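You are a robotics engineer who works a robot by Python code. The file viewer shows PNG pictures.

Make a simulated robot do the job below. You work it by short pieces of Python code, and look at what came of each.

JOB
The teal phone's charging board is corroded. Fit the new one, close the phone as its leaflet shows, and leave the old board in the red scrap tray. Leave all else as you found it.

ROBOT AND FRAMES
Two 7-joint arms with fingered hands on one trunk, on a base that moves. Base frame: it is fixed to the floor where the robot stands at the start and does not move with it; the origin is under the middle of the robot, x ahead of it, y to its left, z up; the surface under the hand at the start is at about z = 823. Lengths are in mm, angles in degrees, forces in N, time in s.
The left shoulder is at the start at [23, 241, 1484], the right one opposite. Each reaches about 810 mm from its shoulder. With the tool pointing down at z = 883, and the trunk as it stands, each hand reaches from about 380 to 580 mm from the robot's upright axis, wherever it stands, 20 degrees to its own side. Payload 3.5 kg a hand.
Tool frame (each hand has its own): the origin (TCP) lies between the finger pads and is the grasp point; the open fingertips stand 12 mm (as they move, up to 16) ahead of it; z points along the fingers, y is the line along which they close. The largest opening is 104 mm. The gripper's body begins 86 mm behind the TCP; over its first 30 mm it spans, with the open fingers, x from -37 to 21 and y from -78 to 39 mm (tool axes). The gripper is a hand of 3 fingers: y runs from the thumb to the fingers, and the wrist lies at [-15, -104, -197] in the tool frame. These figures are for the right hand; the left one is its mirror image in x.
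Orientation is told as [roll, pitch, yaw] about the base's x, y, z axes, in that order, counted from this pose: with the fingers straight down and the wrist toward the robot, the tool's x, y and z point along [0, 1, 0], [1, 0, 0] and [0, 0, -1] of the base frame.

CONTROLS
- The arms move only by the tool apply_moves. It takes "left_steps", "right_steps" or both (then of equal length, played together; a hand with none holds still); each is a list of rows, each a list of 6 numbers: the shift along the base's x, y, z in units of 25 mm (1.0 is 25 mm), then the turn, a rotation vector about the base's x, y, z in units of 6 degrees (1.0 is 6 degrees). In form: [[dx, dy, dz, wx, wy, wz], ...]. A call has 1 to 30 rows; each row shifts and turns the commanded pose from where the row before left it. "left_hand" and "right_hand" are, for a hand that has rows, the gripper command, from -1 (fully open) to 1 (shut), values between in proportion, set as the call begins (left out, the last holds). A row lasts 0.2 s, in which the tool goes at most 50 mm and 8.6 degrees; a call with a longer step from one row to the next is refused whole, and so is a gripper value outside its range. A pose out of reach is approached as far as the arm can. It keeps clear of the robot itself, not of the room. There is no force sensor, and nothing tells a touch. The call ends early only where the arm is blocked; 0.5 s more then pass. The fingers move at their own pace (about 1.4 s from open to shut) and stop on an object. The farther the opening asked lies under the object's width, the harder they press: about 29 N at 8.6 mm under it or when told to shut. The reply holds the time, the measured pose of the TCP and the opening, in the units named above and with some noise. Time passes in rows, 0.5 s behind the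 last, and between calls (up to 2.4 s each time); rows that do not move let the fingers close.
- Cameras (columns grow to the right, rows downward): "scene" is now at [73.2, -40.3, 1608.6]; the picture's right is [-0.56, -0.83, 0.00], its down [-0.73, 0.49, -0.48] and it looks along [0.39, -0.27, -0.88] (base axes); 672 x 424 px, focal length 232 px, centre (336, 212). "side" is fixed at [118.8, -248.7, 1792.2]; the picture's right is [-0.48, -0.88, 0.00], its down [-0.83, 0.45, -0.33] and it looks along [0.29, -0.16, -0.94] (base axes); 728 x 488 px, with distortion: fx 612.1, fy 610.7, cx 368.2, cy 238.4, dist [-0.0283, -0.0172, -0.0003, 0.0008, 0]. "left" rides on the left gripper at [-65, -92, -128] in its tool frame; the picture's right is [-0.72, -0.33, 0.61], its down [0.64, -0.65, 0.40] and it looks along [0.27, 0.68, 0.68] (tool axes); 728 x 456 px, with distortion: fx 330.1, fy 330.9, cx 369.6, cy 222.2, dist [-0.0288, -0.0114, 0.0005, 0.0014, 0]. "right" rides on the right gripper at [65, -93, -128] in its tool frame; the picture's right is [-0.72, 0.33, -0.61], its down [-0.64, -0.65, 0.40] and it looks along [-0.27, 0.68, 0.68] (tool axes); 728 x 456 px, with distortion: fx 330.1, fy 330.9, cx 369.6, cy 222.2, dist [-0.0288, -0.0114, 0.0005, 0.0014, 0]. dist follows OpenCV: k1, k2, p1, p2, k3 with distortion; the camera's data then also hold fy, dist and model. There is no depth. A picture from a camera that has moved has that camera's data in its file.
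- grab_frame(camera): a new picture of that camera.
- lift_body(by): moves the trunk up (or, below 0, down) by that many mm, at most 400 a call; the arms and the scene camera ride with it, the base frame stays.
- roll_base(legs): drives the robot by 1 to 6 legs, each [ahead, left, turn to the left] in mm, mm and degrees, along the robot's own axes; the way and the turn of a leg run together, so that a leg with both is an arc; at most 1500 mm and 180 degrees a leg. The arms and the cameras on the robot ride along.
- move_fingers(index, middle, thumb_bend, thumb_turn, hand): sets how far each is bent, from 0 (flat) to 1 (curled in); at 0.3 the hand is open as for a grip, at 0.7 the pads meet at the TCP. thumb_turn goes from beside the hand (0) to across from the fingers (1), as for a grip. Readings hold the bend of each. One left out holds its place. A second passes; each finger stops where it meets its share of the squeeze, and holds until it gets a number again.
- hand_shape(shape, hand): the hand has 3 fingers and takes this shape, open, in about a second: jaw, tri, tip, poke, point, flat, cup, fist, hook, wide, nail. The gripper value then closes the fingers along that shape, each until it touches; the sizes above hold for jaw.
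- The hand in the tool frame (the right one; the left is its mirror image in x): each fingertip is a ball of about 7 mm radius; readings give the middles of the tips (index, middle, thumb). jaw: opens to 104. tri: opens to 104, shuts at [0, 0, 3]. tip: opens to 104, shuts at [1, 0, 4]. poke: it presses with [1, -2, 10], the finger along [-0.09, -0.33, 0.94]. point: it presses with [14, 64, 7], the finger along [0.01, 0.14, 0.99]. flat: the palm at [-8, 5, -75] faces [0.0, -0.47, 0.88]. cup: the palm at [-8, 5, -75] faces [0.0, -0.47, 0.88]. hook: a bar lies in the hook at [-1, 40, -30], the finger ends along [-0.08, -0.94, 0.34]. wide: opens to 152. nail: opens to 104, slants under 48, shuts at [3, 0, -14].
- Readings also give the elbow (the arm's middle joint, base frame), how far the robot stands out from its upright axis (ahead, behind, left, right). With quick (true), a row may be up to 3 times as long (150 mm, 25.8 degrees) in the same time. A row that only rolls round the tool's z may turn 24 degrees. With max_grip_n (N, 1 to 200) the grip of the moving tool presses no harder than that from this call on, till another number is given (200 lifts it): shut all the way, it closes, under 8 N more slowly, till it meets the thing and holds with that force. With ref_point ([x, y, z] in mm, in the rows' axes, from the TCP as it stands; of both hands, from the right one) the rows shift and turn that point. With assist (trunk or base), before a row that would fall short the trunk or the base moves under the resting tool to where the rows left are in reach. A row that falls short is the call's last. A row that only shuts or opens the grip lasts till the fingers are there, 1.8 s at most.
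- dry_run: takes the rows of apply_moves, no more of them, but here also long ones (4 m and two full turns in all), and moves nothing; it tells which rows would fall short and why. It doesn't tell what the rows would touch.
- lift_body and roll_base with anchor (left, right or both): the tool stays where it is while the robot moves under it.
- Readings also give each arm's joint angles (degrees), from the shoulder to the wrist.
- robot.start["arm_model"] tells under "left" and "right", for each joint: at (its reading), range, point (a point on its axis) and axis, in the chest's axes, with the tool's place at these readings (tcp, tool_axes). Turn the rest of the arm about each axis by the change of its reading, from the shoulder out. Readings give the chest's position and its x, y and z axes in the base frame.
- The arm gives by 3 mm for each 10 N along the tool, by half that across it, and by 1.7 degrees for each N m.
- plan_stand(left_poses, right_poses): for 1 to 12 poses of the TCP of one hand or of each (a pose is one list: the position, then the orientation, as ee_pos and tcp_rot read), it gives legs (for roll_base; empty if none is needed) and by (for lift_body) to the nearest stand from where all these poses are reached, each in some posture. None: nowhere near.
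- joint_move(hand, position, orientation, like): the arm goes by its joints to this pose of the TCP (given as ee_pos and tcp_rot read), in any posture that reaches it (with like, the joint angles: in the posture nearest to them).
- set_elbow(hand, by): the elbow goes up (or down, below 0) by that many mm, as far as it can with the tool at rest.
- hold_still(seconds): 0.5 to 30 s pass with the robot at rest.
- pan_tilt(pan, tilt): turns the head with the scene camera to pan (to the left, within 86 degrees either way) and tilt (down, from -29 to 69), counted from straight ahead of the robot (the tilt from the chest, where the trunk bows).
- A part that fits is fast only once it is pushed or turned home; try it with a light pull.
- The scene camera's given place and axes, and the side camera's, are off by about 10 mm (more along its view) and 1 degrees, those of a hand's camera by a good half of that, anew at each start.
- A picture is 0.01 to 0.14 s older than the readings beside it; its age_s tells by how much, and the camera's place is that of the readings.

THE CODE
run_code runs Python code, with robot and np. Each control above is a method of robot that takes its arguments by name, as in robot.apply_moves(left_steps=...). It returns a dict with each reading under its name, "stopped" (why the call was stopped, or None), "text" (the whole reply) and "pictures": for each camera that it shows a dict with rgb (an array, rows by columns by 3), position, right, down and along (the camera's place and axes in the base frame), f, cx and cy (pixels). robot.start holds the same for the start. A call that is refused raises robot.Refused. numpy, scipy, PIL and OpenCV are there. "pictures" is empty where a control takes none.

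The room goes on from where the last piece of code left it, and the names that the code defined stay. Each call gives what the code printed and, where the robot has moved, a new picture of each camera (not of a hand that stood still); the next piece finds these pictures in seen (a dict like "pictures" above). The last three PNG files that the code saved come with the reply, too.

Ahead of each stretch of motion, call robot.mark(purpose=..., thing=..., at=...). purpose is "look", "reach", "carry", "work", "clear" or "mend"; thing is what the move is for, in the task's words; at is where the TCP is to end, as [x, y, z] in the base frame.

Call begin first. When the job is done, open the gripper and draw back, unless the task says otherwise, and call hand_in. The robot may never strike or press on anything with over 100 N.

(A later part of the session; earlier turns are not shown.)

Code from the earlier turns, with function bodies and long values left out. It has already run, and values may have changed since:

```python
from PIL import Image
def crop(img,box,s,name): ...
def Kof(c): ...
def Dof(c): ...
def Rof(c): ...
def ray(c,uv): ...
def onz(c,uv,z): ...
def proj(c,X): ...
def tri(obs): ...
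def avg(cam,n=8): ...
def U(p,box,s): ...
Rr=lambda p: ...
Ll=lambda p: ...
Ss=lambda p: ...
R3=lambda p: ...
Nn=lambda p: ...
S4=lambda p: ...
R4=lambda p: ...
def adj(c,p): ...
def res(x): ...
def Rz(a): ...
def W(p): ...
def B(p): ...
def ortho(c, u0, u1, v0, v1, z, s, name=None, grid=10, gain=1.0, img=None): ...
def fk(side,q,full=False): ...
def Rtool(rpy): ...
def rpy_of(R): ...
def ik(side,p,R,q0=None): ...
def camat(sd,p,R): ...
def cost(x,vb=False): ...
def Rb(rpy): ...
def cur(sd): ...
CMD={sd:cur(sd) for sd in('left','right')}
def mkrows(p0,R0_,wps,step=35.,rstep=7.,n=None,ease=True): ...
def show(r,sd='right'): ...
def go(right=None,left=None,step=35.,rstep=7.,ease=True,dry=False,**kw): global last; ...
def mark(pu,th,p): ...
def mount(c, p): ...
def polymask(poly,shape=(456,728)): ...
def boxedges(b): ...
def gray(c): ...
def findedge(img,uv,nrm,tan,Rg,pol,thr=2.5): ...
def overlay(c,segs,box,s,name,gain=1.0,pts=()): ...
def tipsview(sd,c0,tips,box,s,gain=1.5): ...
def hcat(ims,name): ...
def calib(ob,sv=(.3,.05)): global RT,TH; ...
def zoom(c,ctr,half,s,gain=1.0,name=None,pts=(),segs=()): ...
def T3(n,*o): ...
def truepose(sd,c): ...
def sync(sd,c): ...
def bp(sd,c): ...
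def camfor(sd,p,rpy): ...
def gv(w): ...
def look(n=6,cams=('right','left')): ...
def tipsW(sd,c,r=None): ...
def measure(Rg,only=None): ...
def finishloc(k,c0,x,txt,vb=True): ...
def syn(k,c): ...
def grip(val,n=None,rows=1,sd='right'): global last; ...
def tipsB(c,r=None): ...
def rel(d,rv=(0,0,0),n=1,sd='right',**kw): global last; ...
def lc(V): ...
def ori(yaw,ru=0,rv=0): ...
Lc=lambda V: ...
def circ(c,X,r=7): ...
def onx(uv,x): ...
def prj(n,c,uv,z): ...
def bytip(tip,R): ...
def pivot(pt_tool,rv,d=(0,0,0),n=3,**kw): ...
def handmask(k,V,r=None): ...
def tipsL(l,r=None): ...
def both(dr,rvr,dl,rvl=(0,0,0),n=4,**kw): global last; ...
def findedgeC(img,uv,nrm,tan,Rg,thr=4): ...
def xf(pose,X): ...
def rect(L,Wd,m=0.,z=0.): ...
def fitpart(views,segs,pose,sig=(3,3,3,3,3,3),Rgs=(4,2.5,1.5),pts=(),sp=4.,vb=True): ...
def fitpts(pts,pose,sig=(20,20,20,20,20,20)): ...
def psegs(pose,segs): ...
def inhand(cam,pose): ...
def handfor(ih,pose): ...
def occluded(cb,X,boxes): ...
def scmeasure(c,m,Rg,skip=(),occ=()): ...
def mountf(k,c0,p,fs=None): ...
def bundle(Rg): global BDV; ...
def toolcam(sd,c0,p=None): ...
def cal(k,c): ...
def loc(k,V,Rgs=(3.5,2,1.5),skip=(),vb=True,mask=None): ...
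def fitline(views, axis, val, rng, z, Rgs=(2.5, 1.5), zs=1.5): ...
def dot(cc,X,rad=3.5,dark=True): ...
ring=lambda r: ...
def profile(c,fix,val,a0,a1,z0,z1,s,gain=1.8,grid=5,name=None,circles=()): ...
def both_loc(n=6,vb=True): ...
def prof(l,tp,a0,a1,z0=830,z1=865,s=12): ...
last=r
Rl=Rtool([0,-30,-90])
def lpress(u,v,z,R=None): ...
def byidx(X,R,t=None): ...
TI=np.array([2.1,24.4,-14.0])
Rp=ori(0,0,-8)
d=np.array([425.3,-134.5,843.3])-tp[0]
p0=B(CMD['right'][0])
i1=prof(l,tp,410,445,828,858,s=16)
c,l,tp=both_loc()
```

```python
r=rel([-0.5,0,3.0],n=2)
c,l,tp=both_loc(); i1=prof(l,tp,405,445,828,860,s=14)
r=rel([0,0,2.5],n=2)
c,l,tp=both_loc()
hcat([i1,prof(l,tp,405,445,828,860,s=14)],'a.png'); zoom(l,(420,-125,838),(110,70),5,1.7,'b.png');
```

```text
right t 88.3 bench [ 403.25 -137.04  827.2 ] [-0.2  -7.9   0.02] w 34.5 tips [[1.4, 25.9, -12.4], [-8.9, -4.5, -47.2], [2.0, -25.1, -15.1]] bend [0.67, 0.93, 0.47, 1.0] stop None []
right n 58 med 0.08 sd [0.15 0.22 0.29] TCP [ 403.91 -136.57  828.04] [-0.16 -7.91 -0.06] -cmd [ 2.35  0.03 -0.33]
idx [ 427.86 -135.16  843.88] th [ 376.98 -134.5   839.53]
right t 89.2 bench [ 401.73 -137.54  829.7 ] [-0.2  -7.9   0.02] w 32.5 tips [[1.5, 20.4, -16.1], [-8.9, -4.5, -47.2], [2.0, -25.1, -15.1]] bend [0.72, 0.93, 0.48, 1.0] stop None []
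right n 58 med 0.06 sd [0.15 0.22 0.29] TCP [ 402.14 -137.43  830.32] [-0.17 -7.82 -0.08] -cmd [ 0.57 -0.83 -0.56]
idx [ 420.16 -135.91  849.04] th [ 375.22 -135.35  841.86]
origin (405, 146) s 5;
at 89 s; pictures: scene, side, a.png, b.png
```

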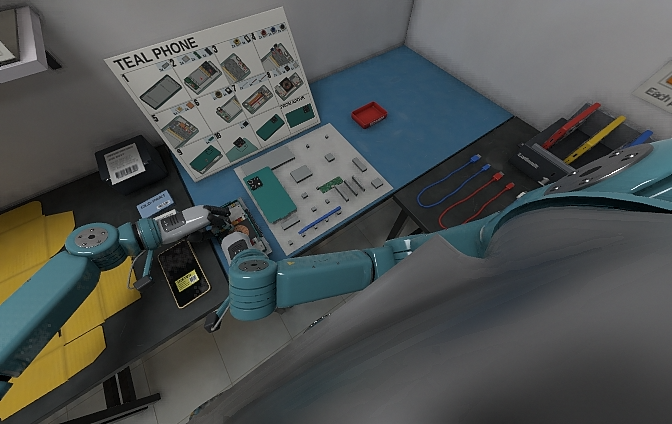

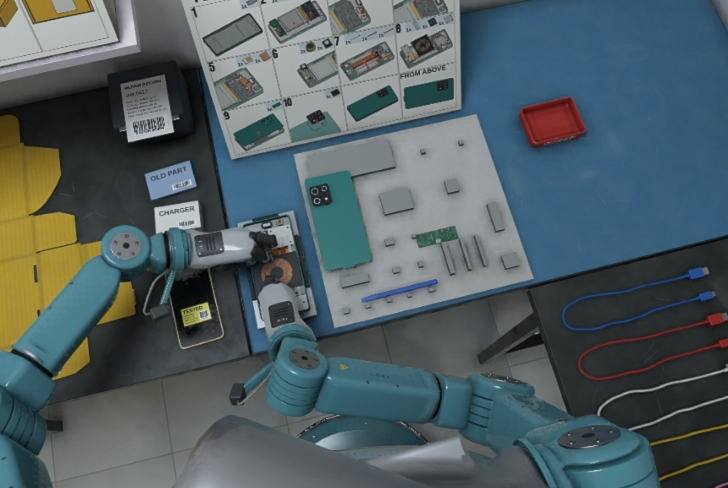

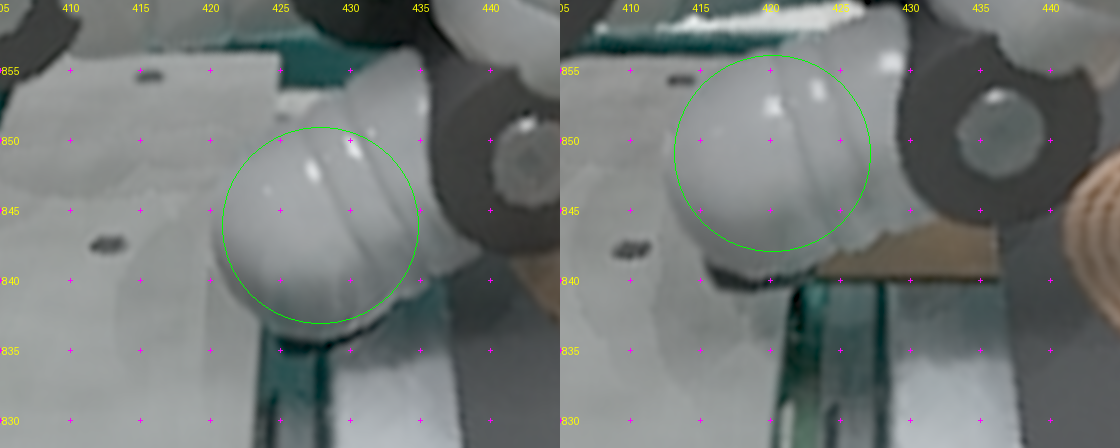

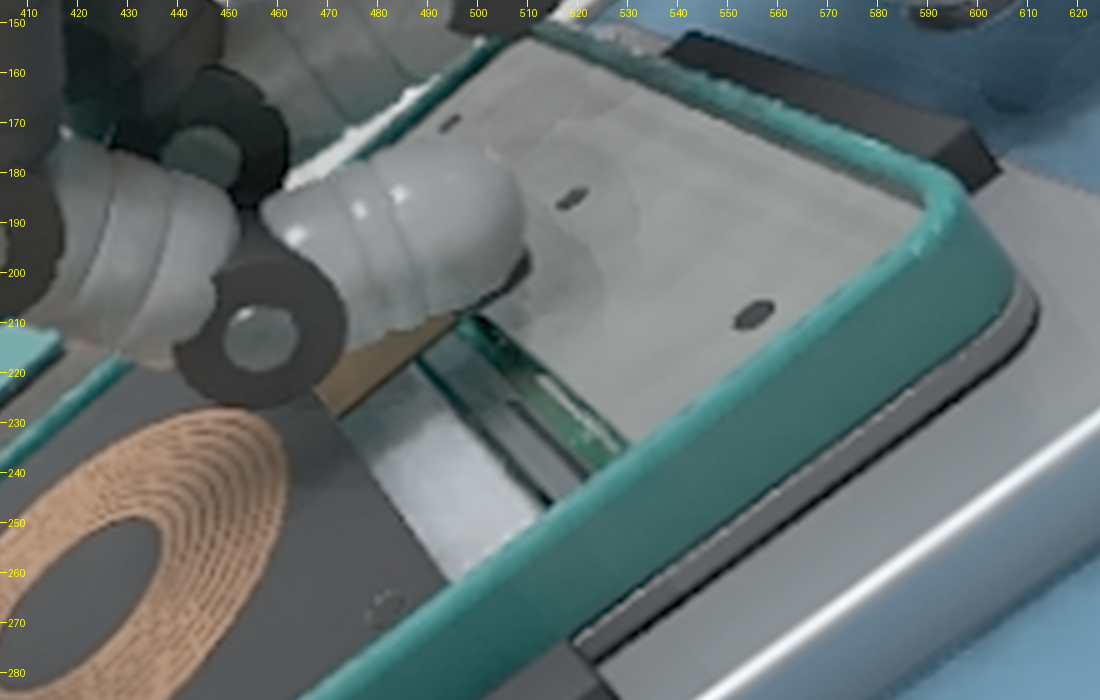

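```python
syn('right',c); syn('left',l)
mark('reach','wireless coil',[467,-134,853])
r=go(right=[([403,-137,845],ori(0,0,-4)),([430,-135,866],ori(0))],left=[lpress(494,-138,848),lpress(539,-157,846)],step=20)
r=robot.hand_shape(shape='tip',hand='right'); last=r
r=go(right=[([467,-134,862],ori(0)),([467,-134,853],ori(0))],left=[lpress(539,-157,842),lpress(539,-157,833.5)],step=14,right_hand=gv(47.5))
c,l,tp=both_loc()
NO={'tip':(np.array([0,-.3,8.8]),np.array([0,-1.9,9.0])),'nail':(np.array([0,-5.3,7.6]),np.array([0,5,8.3]))}
def nailsT(r=None):
    r=r or last; t=np.array(r['right_fingertips']); o=NO[r['right_shape']]; return np.array([t[0]+o[0],t[2]+o[1]])
def nailsB(c): return nailsT()@c['Rt'].T+c['tcp']
print(nailsB(c))
prof(l,tp,422,512,828,868,s=14).save('a.png')
```

```text
right t 90.7 bench [ 430.46 -133.15  865.3 ] [ 0.3  -0.4  -0.08] w 34.0 tips [[2.1, 23.5, -13.6], [-8.9, -4.5, -47.2], [2.0, -25.1, -15.1]] bend [0.69, 0.93, 0.48, 1.0] stop None []
left t 90.7 bench [ 539.77 -155.34  851.4 ] [ -0.2  -29.9  -89.78] w 0.2 tips [[-2.9, -1.1, 3.1], [9.3, -3.9, -46.8], [-5.6, -2.9, -41.5]] bend [0.71, 0.93, 1.0, 1.0] stop None []
right t 93.1 bench [ 466.07 -133.25  852.8 ] [ 0.3  -0.1   0.02] w 46.5 tips [[-0.4, 28.8, 3.4], [-9.1, -3.9, -47.8], [0.1, -31.0, 3.4]] bend [0.53, 0.93, 0.52, 1.0] stop None []
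left t 93.1 bench [ 540.12 -155.86  844.9 ] [ -0.1  -30.3  -89.88] w 0.2 tips [[-1.8, 1.5, 2.5], [9.3, -3.9, -46.8], [-5.6, -2.9, -41.5]] bend [0.71, 0.93, 1.0, 1.0] stop None []
right n 54 med 0.05 sd [0.15 0.22 0.31] TCP [ 466.45 -133.62  854.26] [ 0.25  0.02 -0.1 ] -cmd [-0.55  0.38  1.26]
idx [ 495.25 -134.06  850.84] th [ 435.45 -133.45  850.87]
[[ 494.94 -134.02  842.04]
 [ 433.54 -133.41  841.87]]
at 93 s; pictures: scene, right, left, side, a.png
```

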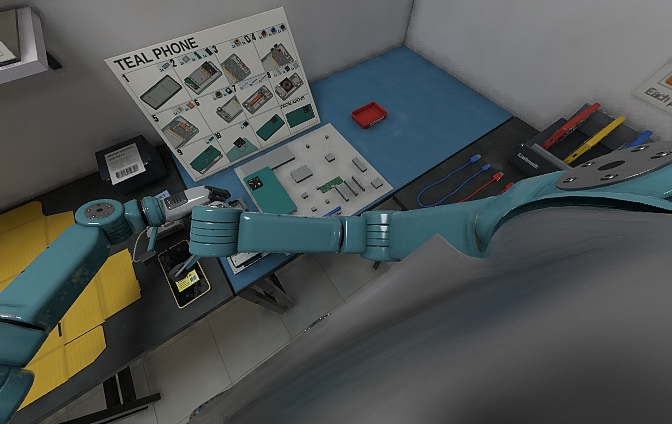

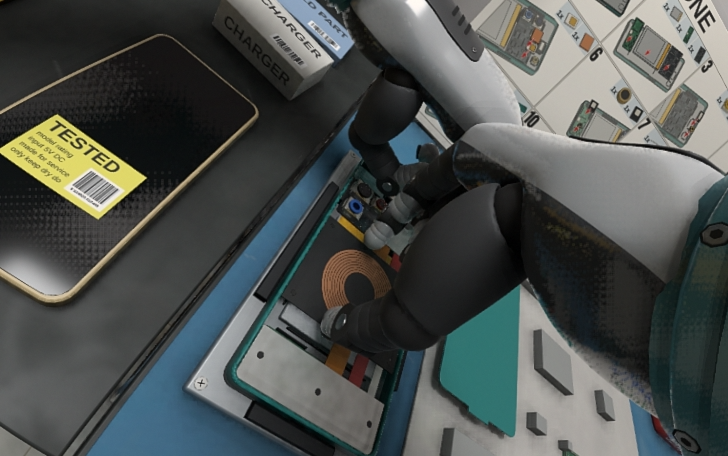

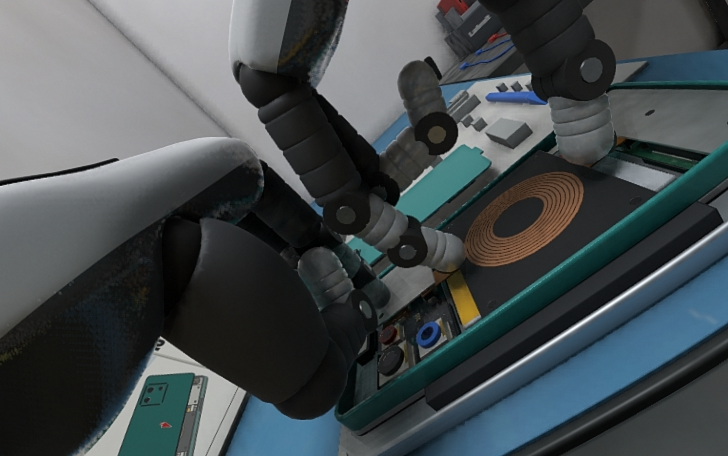

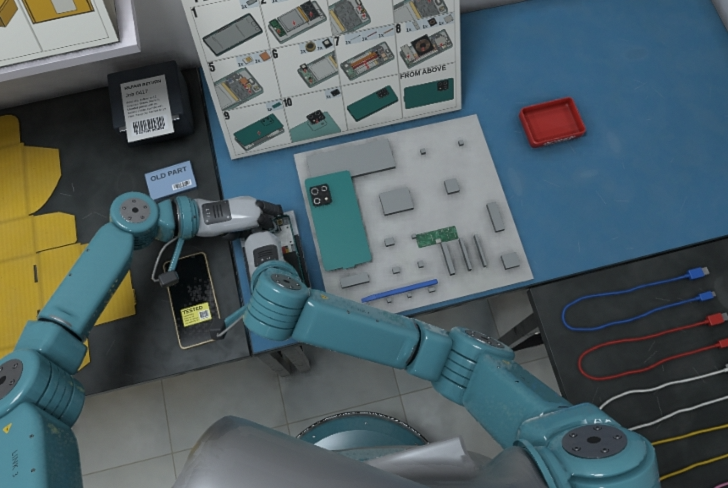

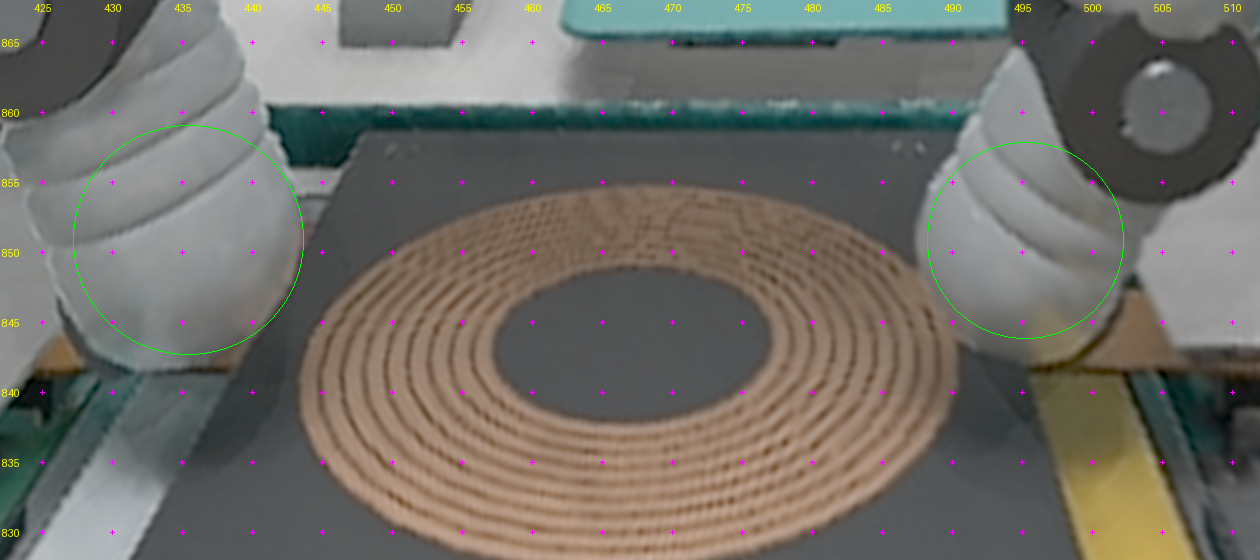

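```python
syn('right',c); syn('left',l)
mark('reach','wireless coil',[470,-133.6,848])
r=rel([3.5,0,-2],n=2,right_hand=gv(52))
c,l,tp=both_loc(); N=nailsB(c); print(N)
d=np.array([467.2+.6-N[:,0].mean(),0,835.5-N[:,2].mean()])
r=rel(d,n=2)
c,l,tp=both_loc(); print(nailsB(c)); i1=prof(l,tp,424,510,830,858,s=14)
r=grip(1,7)
c,l,tp=both_loc(); print(nailsB(c)); i2=prof(l,tp,424,510,830,858,s=14)
def vcat(ims,name):
    w=max(i.width for i in ims); h=sum(i.height for i in ims); o=Image.new('RGB',(w,h)); y=0
    for i in ims: o.paste(i,(0,y)); y+=i.height
    o.save(name)
vcat([i1,i2],'a.png')
```

```text
right t 93.9 bench [ 469.54 -131.91  851.2 ] [0.3  0.   0.02] w 51.3 tips [[-0.6, 33.0, 4.3], [-8.7, -4.4, -46.6], [-0.2, -34.2, 3.4]] bend [0.5, 0.93, 0.51, 1.0] stop None []
right n 53 med 0.06 sd [0.16 0.21 0.31] TCP [ 468.83 -133.61  851.47] [ 0.2  -0.04 -0.18] -cmd [-1.12  0.01 -0.78]
idx [ 501.83 -134.3   847.2 ] th [ 434.63 -133.7   848.05]
[[ 501.54 -134.27  838.4 ]
 [ 432.74 -133.66  839.05]]
right t 94.7 bench [ 471.19 -133.03  847.4 ] [ 0.3  -0.1   0.02] w 51.3 tips [[-0.6, 33.0, 4.3], [-8.7, -4.4, -46.6], [-0.2, -34.2, 3.4]] bend [0.5, 0.93, 0.51, 1.0] stop None []
right n 51 med 0.05 sd [0.16 0.21 0.3 ] TCP [ 470.02 -132.98  848.67] [ 0.28 -0.11 -0.16] -cmd [-0.6   0.65 -0.37]
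idx [ 503.02 -133.65  844.43] th [ 435.82 -133.07  845.2 ]
[[ 502.74 -133.6   835.63]
 [ 433.94 -133.02  836.2 ]]
right t 95.9 bench [ 470.92 -133.21  847.7 ] [ 0.3  -0.1   0.02] w 40.0 tips [[0.1, 26.2, 3.8], [-8.6, -4.0, -49.1], [0.1, -30.7, 3.2]] bend [0.55, 0.94, 0.53, 1.0] stop None []
right n 51 med 0.04 sd [0.15 0.21 0.3 ] TCP [ 469.85 -133.04  848.99] [ 0.27 -0.11 -0.15] -cmd [-0.76  0.58 -0.04]
idx [ 496.05 -132.99  845.24] th [ 439.15 -132.84  845.74]
[[ 495.77 -132.95  836.44]
 [ 437.27 -132.79  836.73]]
at 96 s; pictures: scene, right, side, a.png
```

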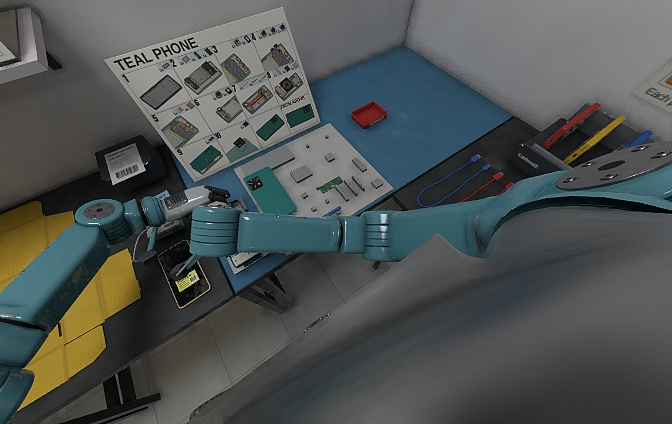

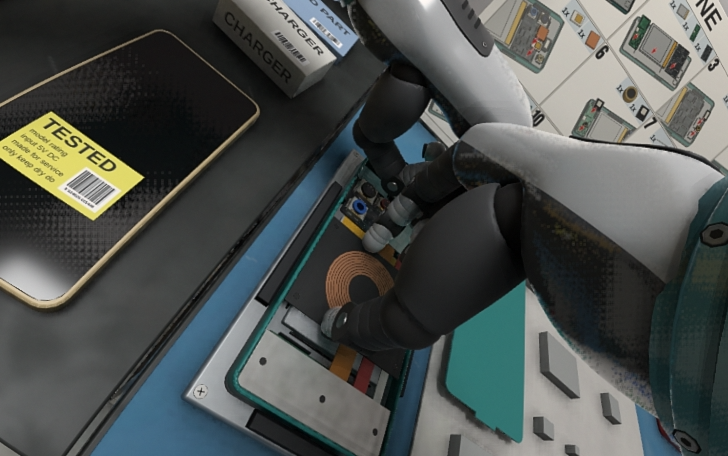

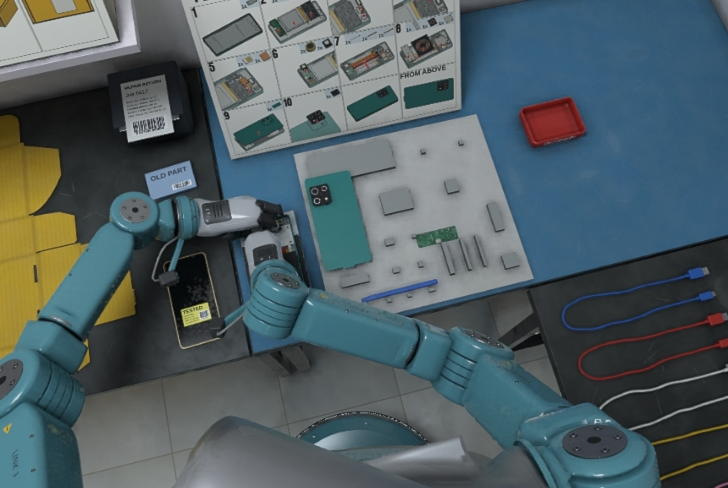

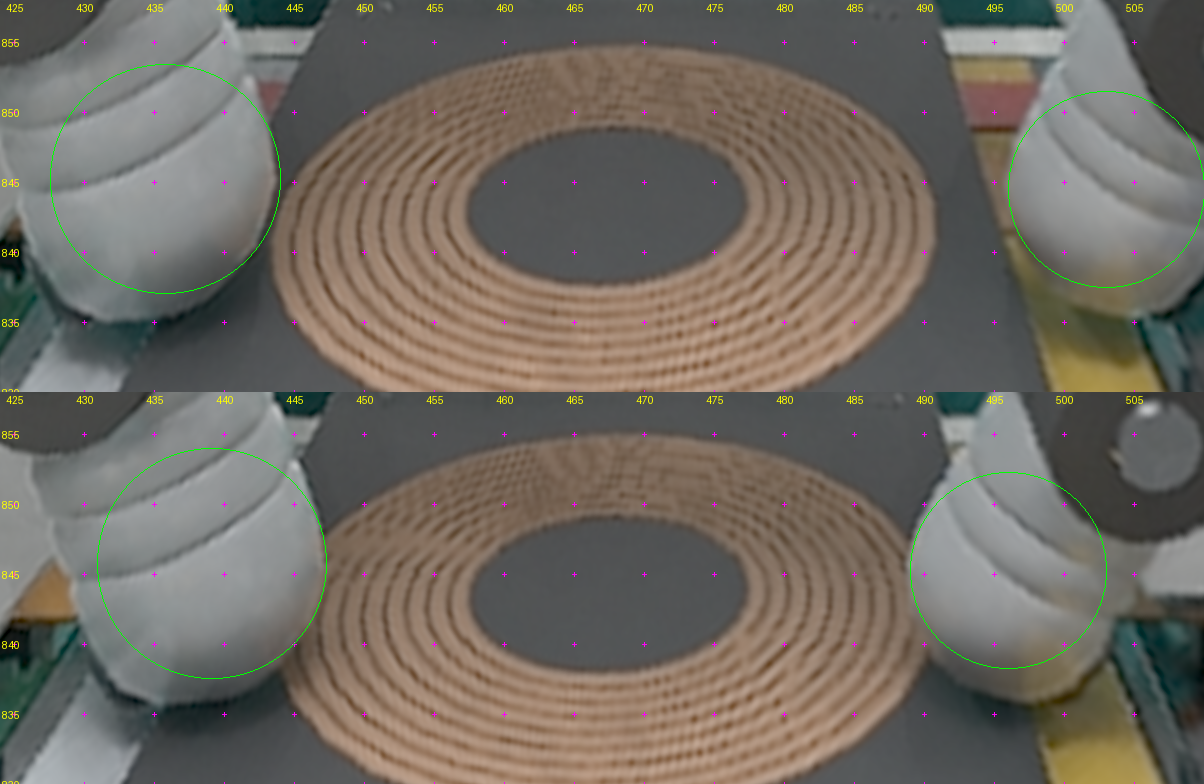

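```python
PICK={}
PICK['coil']=dict(tcp=c['tcp'].copy(),Rt=c['Rt'].copy(),cmd=B(CMD['right'][0]),tips=tp.copy())
mark('work','wireless coil',B(CMD['right'][0])+[0,0,7])
r=rel([0,0,7],n=5)
c,l,tp=both_loc(); print(nailsB(c))
zoom(l,(467,-135,840),(130,90),4.5,1.7,'a.png');
```

```text
right t 97.4 bench [ 471.65 -131.67  856.  ] [ 0.3  -0.1   0.02] w 19.7 tips [[0.0, 17.1, 4.2], [-9.3, -4.4, -48.4], [0.0, -19.2, 3.2]] bend [0.61, 0.94, 0.62, 1.0] stop None []
right n 56 med 0.06 sd [0.16 0.22 0.31] TCP [ 470.46 -132.82  856.12] [ 0.31 -0.1  -0.12] -cmd [-0.15  0.81  0.09]
idx [ 487.57 -132.83  851.95] th [ 451.27 -132.76  852.89]
[[ 487.29 -132.78  843.15]
 [ 449.39 -132.71  843.88]]
origin (394, 131) s 4.5;
at 98 s; pictures: scene, right, side, a.png
```

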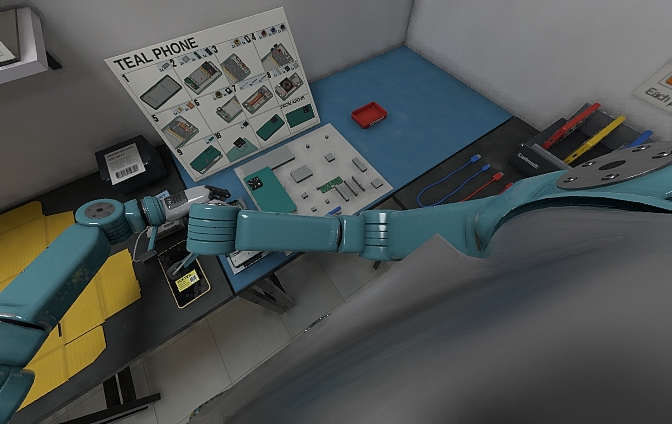

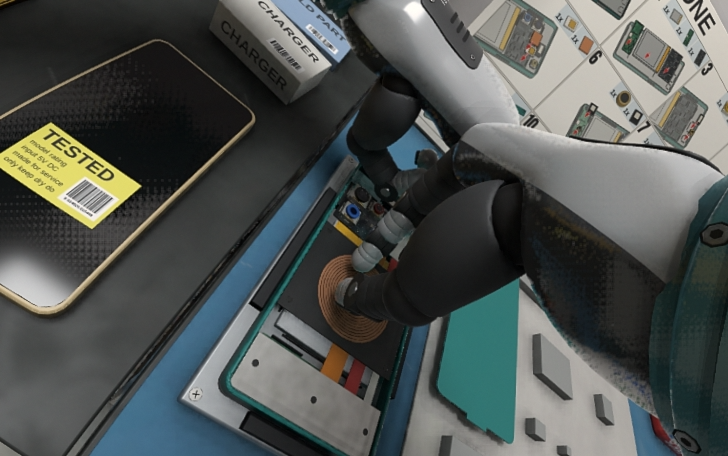

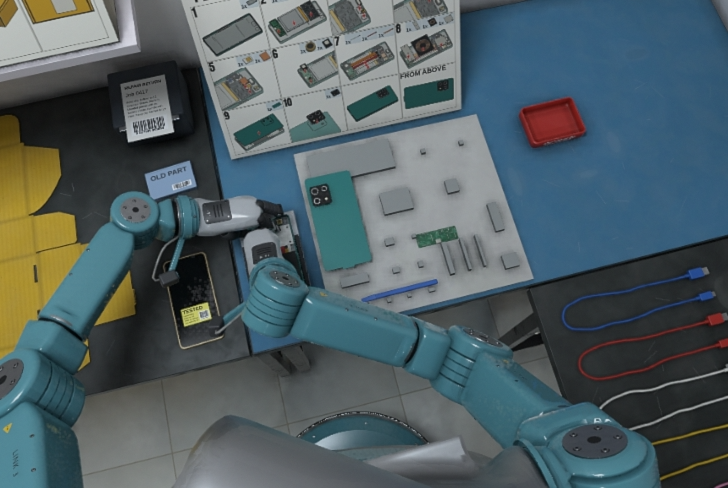

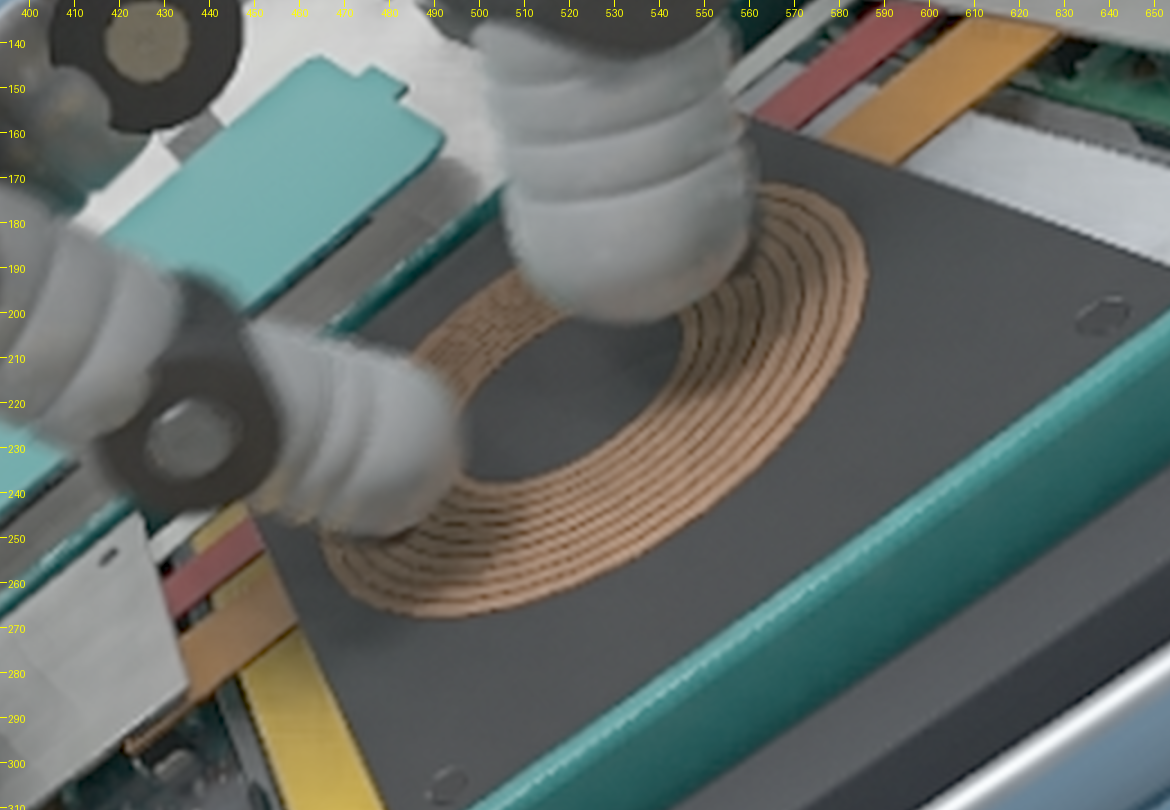

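```python
mark('mend','wireless coil',[470,-133,847.3])
r=grip(gv(52))
p0=PICK['coil']['cmd']
r=go(right=[(p0+[-.8,0,-1.7],ori(0,0,-.3))],step=4)
r=grip(1,14)
c,l,tp=both_loc(); print(nailsB(c)); prof(l,tp,424,510,830,858,s=14).save('a.png')
```

```text
right t 99.4 bench [ 471.43 -131.62  855.6 ] [ 0.3  -0.1   0.02] w 48.8 tips [[-0.4, 33.6, 3.5], [-8.4, -4.3, -47.7], [0.2, -33.5, 2.7]] bend [0.49, 0.93, 0.51, 1.0] stop None []
right t 100.8 bench [ 469.49 -131.31  847.  ] [ 0.1  -0.5  -0.18] w 50.9 tips [[-0.4, 33.6, 3.5], [-8.4, -4.3, -47.7], [0.2, -33.5, 2.7]] bend [0.49, 0.93, 0.5, 1.0] stop None []
right t 101.7 bench [ 469.56 -131.6   849.1 ] [ 0.1  -0.3  -0.08] w 45.3 tips [[0.1, 30.9, 3.9], [-8.4, -4.3, -47.7], [-1.0, -30.8, 3.0]] bend [0.51, 0.93, 0.54, 1.0] stop None []
right n 53 med 0.07 sd [0.15 0.21 0.3 ] TCP [ 469.38 -132.01  848.95] [ 0.04 -0.23 -0.13] -cmd [-0.43  1.61  1.61]
idx [ 500.3  -131.97  845.17] th [ 438.59 -132.94  845.83]
[[ 500.03 -131.97  836.37]
 [ 436.73 -132.93  836.82]]
at 102 s; pictures: scene, right, side, a.png
```

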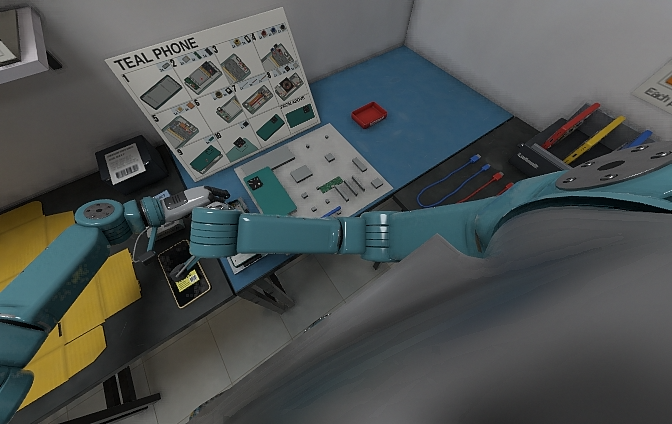

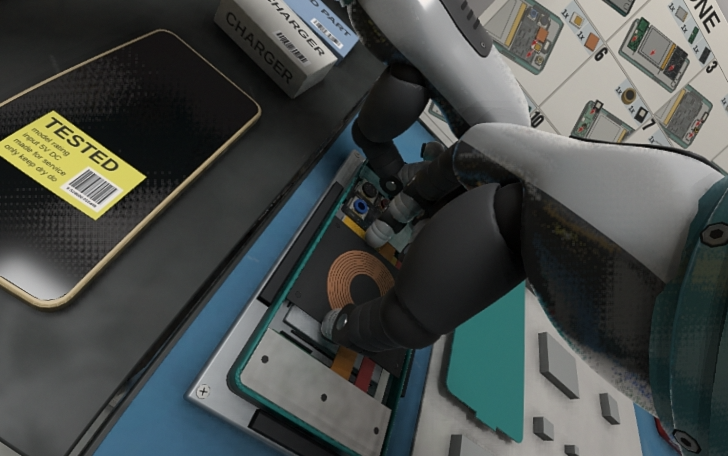

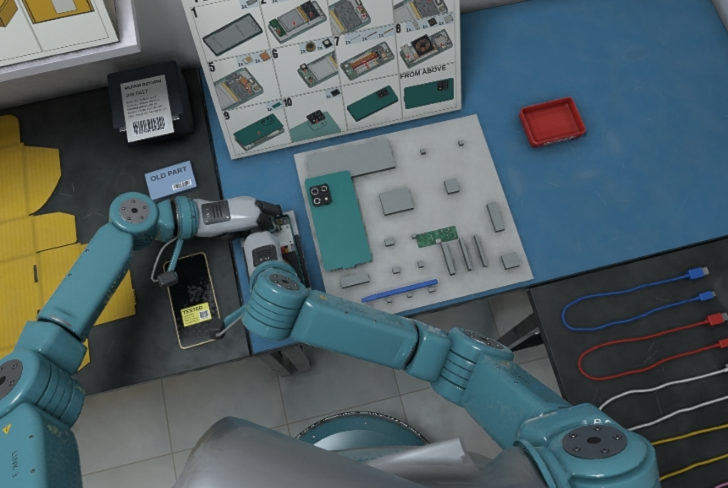

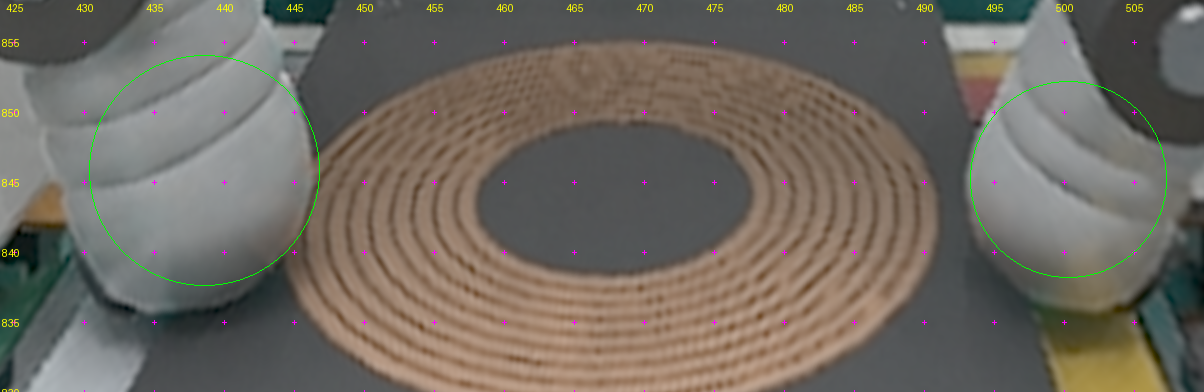

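```python
r=rel([0,0,1.5],n=1)
r=grip(1,14)
c,l,tp=both_loc(); print(nailsB(c)); i1=prof(l,tp,424,510,830,858,s=12)
mark('work','wireless coil',B(CMD['right'][0])+[0,0,2.5])
r=pivot(nailsT()[1],[0,-4.5,0],n=3)
c,l,tp=both_loc(); print(nailsB(c)); vcat([i1,prof(l,tp,424,510,830,858,s=12)],'a.png')
```

```text
right t 102.5 bench [ 469.1 -131.   848.3] [-0.   -0.3  -0.08] w 40.1 tips [[-0.4, 27.0, 4.3], [-9.1, -3.8, -47.2], [0.7, -28.0, 4.0]] bend [0.54, 0.93, 0.56, 1.0] stop None []
right t 103.2 bench [ 469.15 -131.19  848.1 ] [ 0.1  -0.4   0.02] w 39.3 tips [[-0.4, 27.0, 4.3], [-7.9, -3.5, -54.4], [-0.4, -28.6, 2.8]] bend [0.54, 0.98, 0.55, 1.0] stop None []
right n 53 med 0.05 sd [0.15 0.21 0.3 ] TCP [ 468.76 -132.4   849.03] [ 0.01 -0.37 -0.05] -cmd [-1.05  1.22  0.19]
idx [ 495.79 -132.82  844.9 ] th [ 440.18 -132.77  846.04]
[[ 495.54 -132.82  836.1 ]
 [ 438.33 -132.77  837.03]]
right t 104.4 bench [ 468.23 -133.61  850.1 ] [-0.3  -4.7   0.02] w 23.5 tips [[2.4, 8.1, 0.1], [-9.6, -2.3, -58.6], [2.0, -5.8, -1.2]] bend [0.71, 1.0, 0.64, 1.0] stop None []
right n 61 med 0.06 sd [0.15 0.22 0.22] TCP [ 468.09 -132.95  850.82] [-0.37 -4.8   0.07] -cmd [-0.69  0.67 -0.37]
idx [ 476.17 -130.55  851.38] th [ 462.21 -130.95  851.52]
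[[ 476.61 -130.6   842.59]
 [ 461.07 -131.01  842.39]]
at 105 s; pictures: scene, right, side, a.png
```

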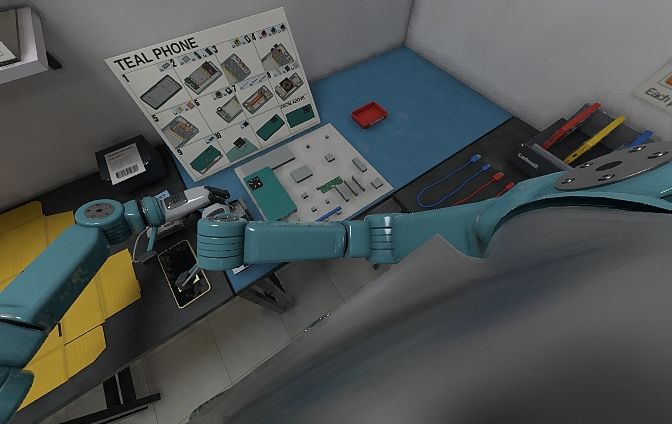

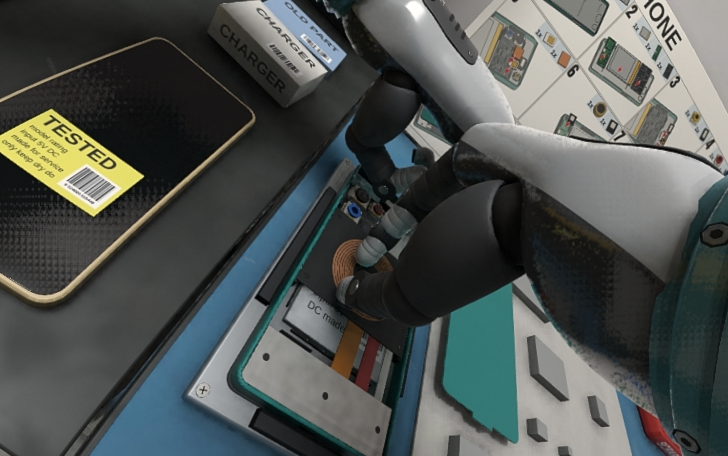

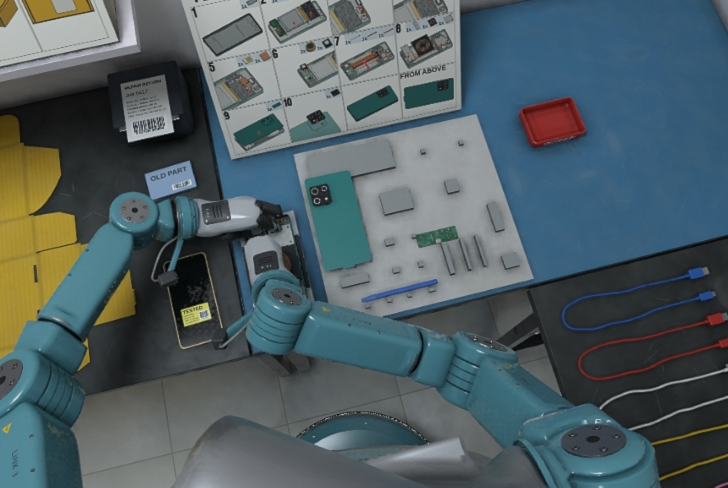

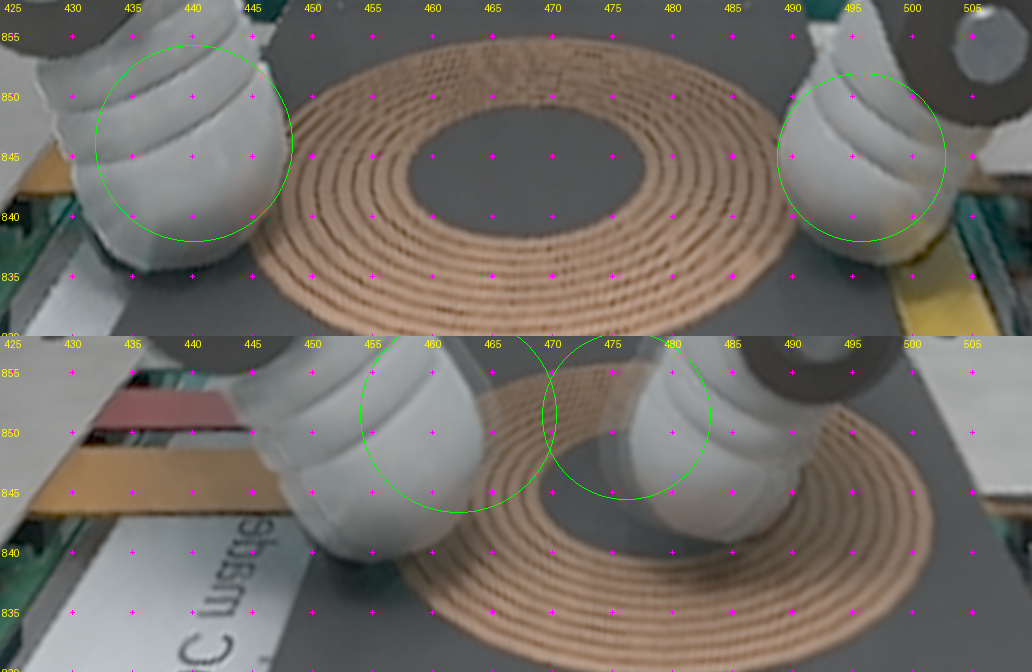

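```python
c,l,tp=both_loc(); print(nailsB(c))
COIL=ring(25.1)+ring(10.6)+[((-30,-33,-.4),(-30,33,-.4))]
def vws(c,l): return [(c,c['mask']),(l,l['mask'])]
pc=fitpart([(c,None),(l,None)],COIL,[479,-143,838.2,0,0,0],(2,2,1,.5,.5,2),sp=20,Rgs=(4,2.5,1.5))
hcat([ortho(c,390,570,-190,-95,838,4,None,10,1.6),ortho(l,390,570,-190,-95,838,4,None,10,1.6)],'a.png')
```

```text
right n 61 med 0.05 sd [0.15 0.22 0.22] TCP [ 467.82 -132.79  851.63] [-0.31 -4.82  0.07] -cmd [-0.96  0.83  0.44]
idx [ 475.9  -130.38  852.19] th [ 461.94 -130.79  852.32]
[[ 476.34 -130.43  843.4 ]
 [ 460.8  -130.84  843.2 ]]
pose [ 479.11 -143.3   838.44    0.03   -0.12   -0.86] n [59, 76] med 0.22 sd [0.03 0.06 0.04 0.09 0.11 0.18]
at 105 s; pictures: a.png
```

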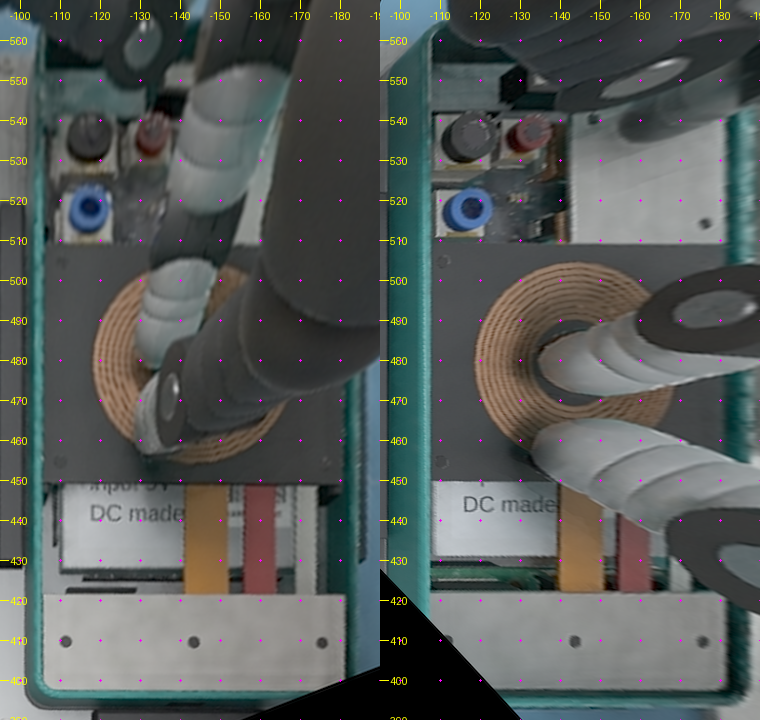

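```python
syn('right',c); syn('left',l)
mark('mend','wireless coil',[482,-131.5,848.5])
LWAIT=([500,-62,868],Rl)
r=go(right=[([470,-132,857],ori(0,0,-2)),([475,-132,857],ori(0))],left=[lpress(539,-150,852),LWAIT],step=26,right_hand=gv(51))
r=go(right=[([481.5,-131.5,853],ori(0,0,.3))],step=8)
c,l,tp=both_loc(); N=nailsB(c); print(N)
d=np.array([479.1+.4-N[:,0].mean(),-131.5-N[:,1].mean(),836.4-N[1,2]]); print(d)
r=rel(d,n=2)
r=grip(1,4)
c,l,tp=both_loc(); print(nailsB(c)); i1=prof(l,tp,436,522,830,860,s=12)
PICK['coil']=dict(tcp=c['tcp'].copy(),Rt=c['Rt'].copy(),tips=tp.copy(),pose=pc.copy())
mark('carry','wireless coil',B(CMD['right'][0])+[-1,0,10])
r=rel([-1,0,10],n=3)
c,l,tp=both_loc(); print(nailsB(c)); vcat([i1,prof(l,tp,436,522,825,870,s=12)],'a.png')
```

```text
right t 106.7 bench [ 477.29 -132.25  854.7 ] [ 0.2  -0.2   0.02] w 51.8 tips [[-0.2, 33.3, 3.8], [-9.2, -2.9, -46.9], [-0.2, -33.5, 2.6]] bend [0.5, 0.93, 0.5, 1.0] stop None []
left t 106.7 bench [499.33 -60.73 864.6 ] [ -0.   -29.9  -89.88] w 0.2 tips [[-2.1, 0.4, 2.9], [9.3, -3.9, -46.8], [-6.4, -2.7, -41.1]] bend [0.71, 0.93, 1.0, 1.0] stop None []
right t 107.2 bench [ 483.63 -131.19  850.2 ] [0.4  0.2  0.02] w 51.8 tips [[-0.2, 33.3, 3.8], [-9.2, -2.9, -46.9], [-0.3, -34.4, 3.4]] bend [0.5, 0.93, 0.5, 1.0] stop None []
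right n 51 med 0.04 sd [0.19 0.26 0.34] TCP [ 483.32 -132.13  852.14] [ 0.4   0.26 -0.  ] -cmd [ 1.82 -0.63 -0.86]
idx [ 516.6  -132.3   848.19] th [ 448.9  -132.41  848.89]
[[ 516.26 -132.24  839.39]
 [ 446.96 -132.34  839.9 ]]
[-2.11  0.79 -3.5 ]
right t 107.8 bench [ 482.07 -129.22  848.5 ] [0.5  0.1  0.02] w 51.4 tips [[-0.2, 33.3, 3.8], [-9.2, -2.9, -46.9], [0.5, -32.6, 2.8]] bend [0.5, 0.93, 0.5, 1.0] stop None []
right t 109.8 bench [ 480.68 -128.66  850.1 ] [0.7  0.5  0.22] w 19.6 tips [[-0.3, 14.4, 4.6], [-9.2, -2.9, -46.9], [-0.1, -22.0, 4.1]] bend [0.63, 0.93, 0.62, 1.0] stop None []
right n 48 med 0.05 sd [0.2  0.27 0.35] TCP [ 479.76 -129.12  850.86] [0.67 0.39 0.11] -cmd [0.37 1.59 1.36]
idx [ 494.13 -129.34  846.16] th [ 457.73 -129.21  846.91]
[[ 493.77 -129.24  837.37]
 [ 455.77 -129.11  837.93]]
right t 111.3 bench [ 480.36 -128.23  857.5 ] [0.5  0.2  0.02] w 5.7 tips [[1.3, 12.9, 3.6], [-9.5, -2.6, -47.5], [0.6, -4.6, 1.9]] bend [0.65, 0.93, 0.71, 1.0] stop None []
right n 51 med 0.05 sd [0.2  0.27 0.35] TCP [ 479.6  -128.98  858.49] [0.47 0.17 0.03] -cmd [ 1.21  1.73 -1.01]
idx [ 492.49 -127.64  854.86] th [ 475.   -128.36  856.6 ]
[[ 492.16 -127.57  846.06]
 [ 473.07 -128.29  847.61]]
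at 111 s; pictures: scene, right, left, side, a.png
```

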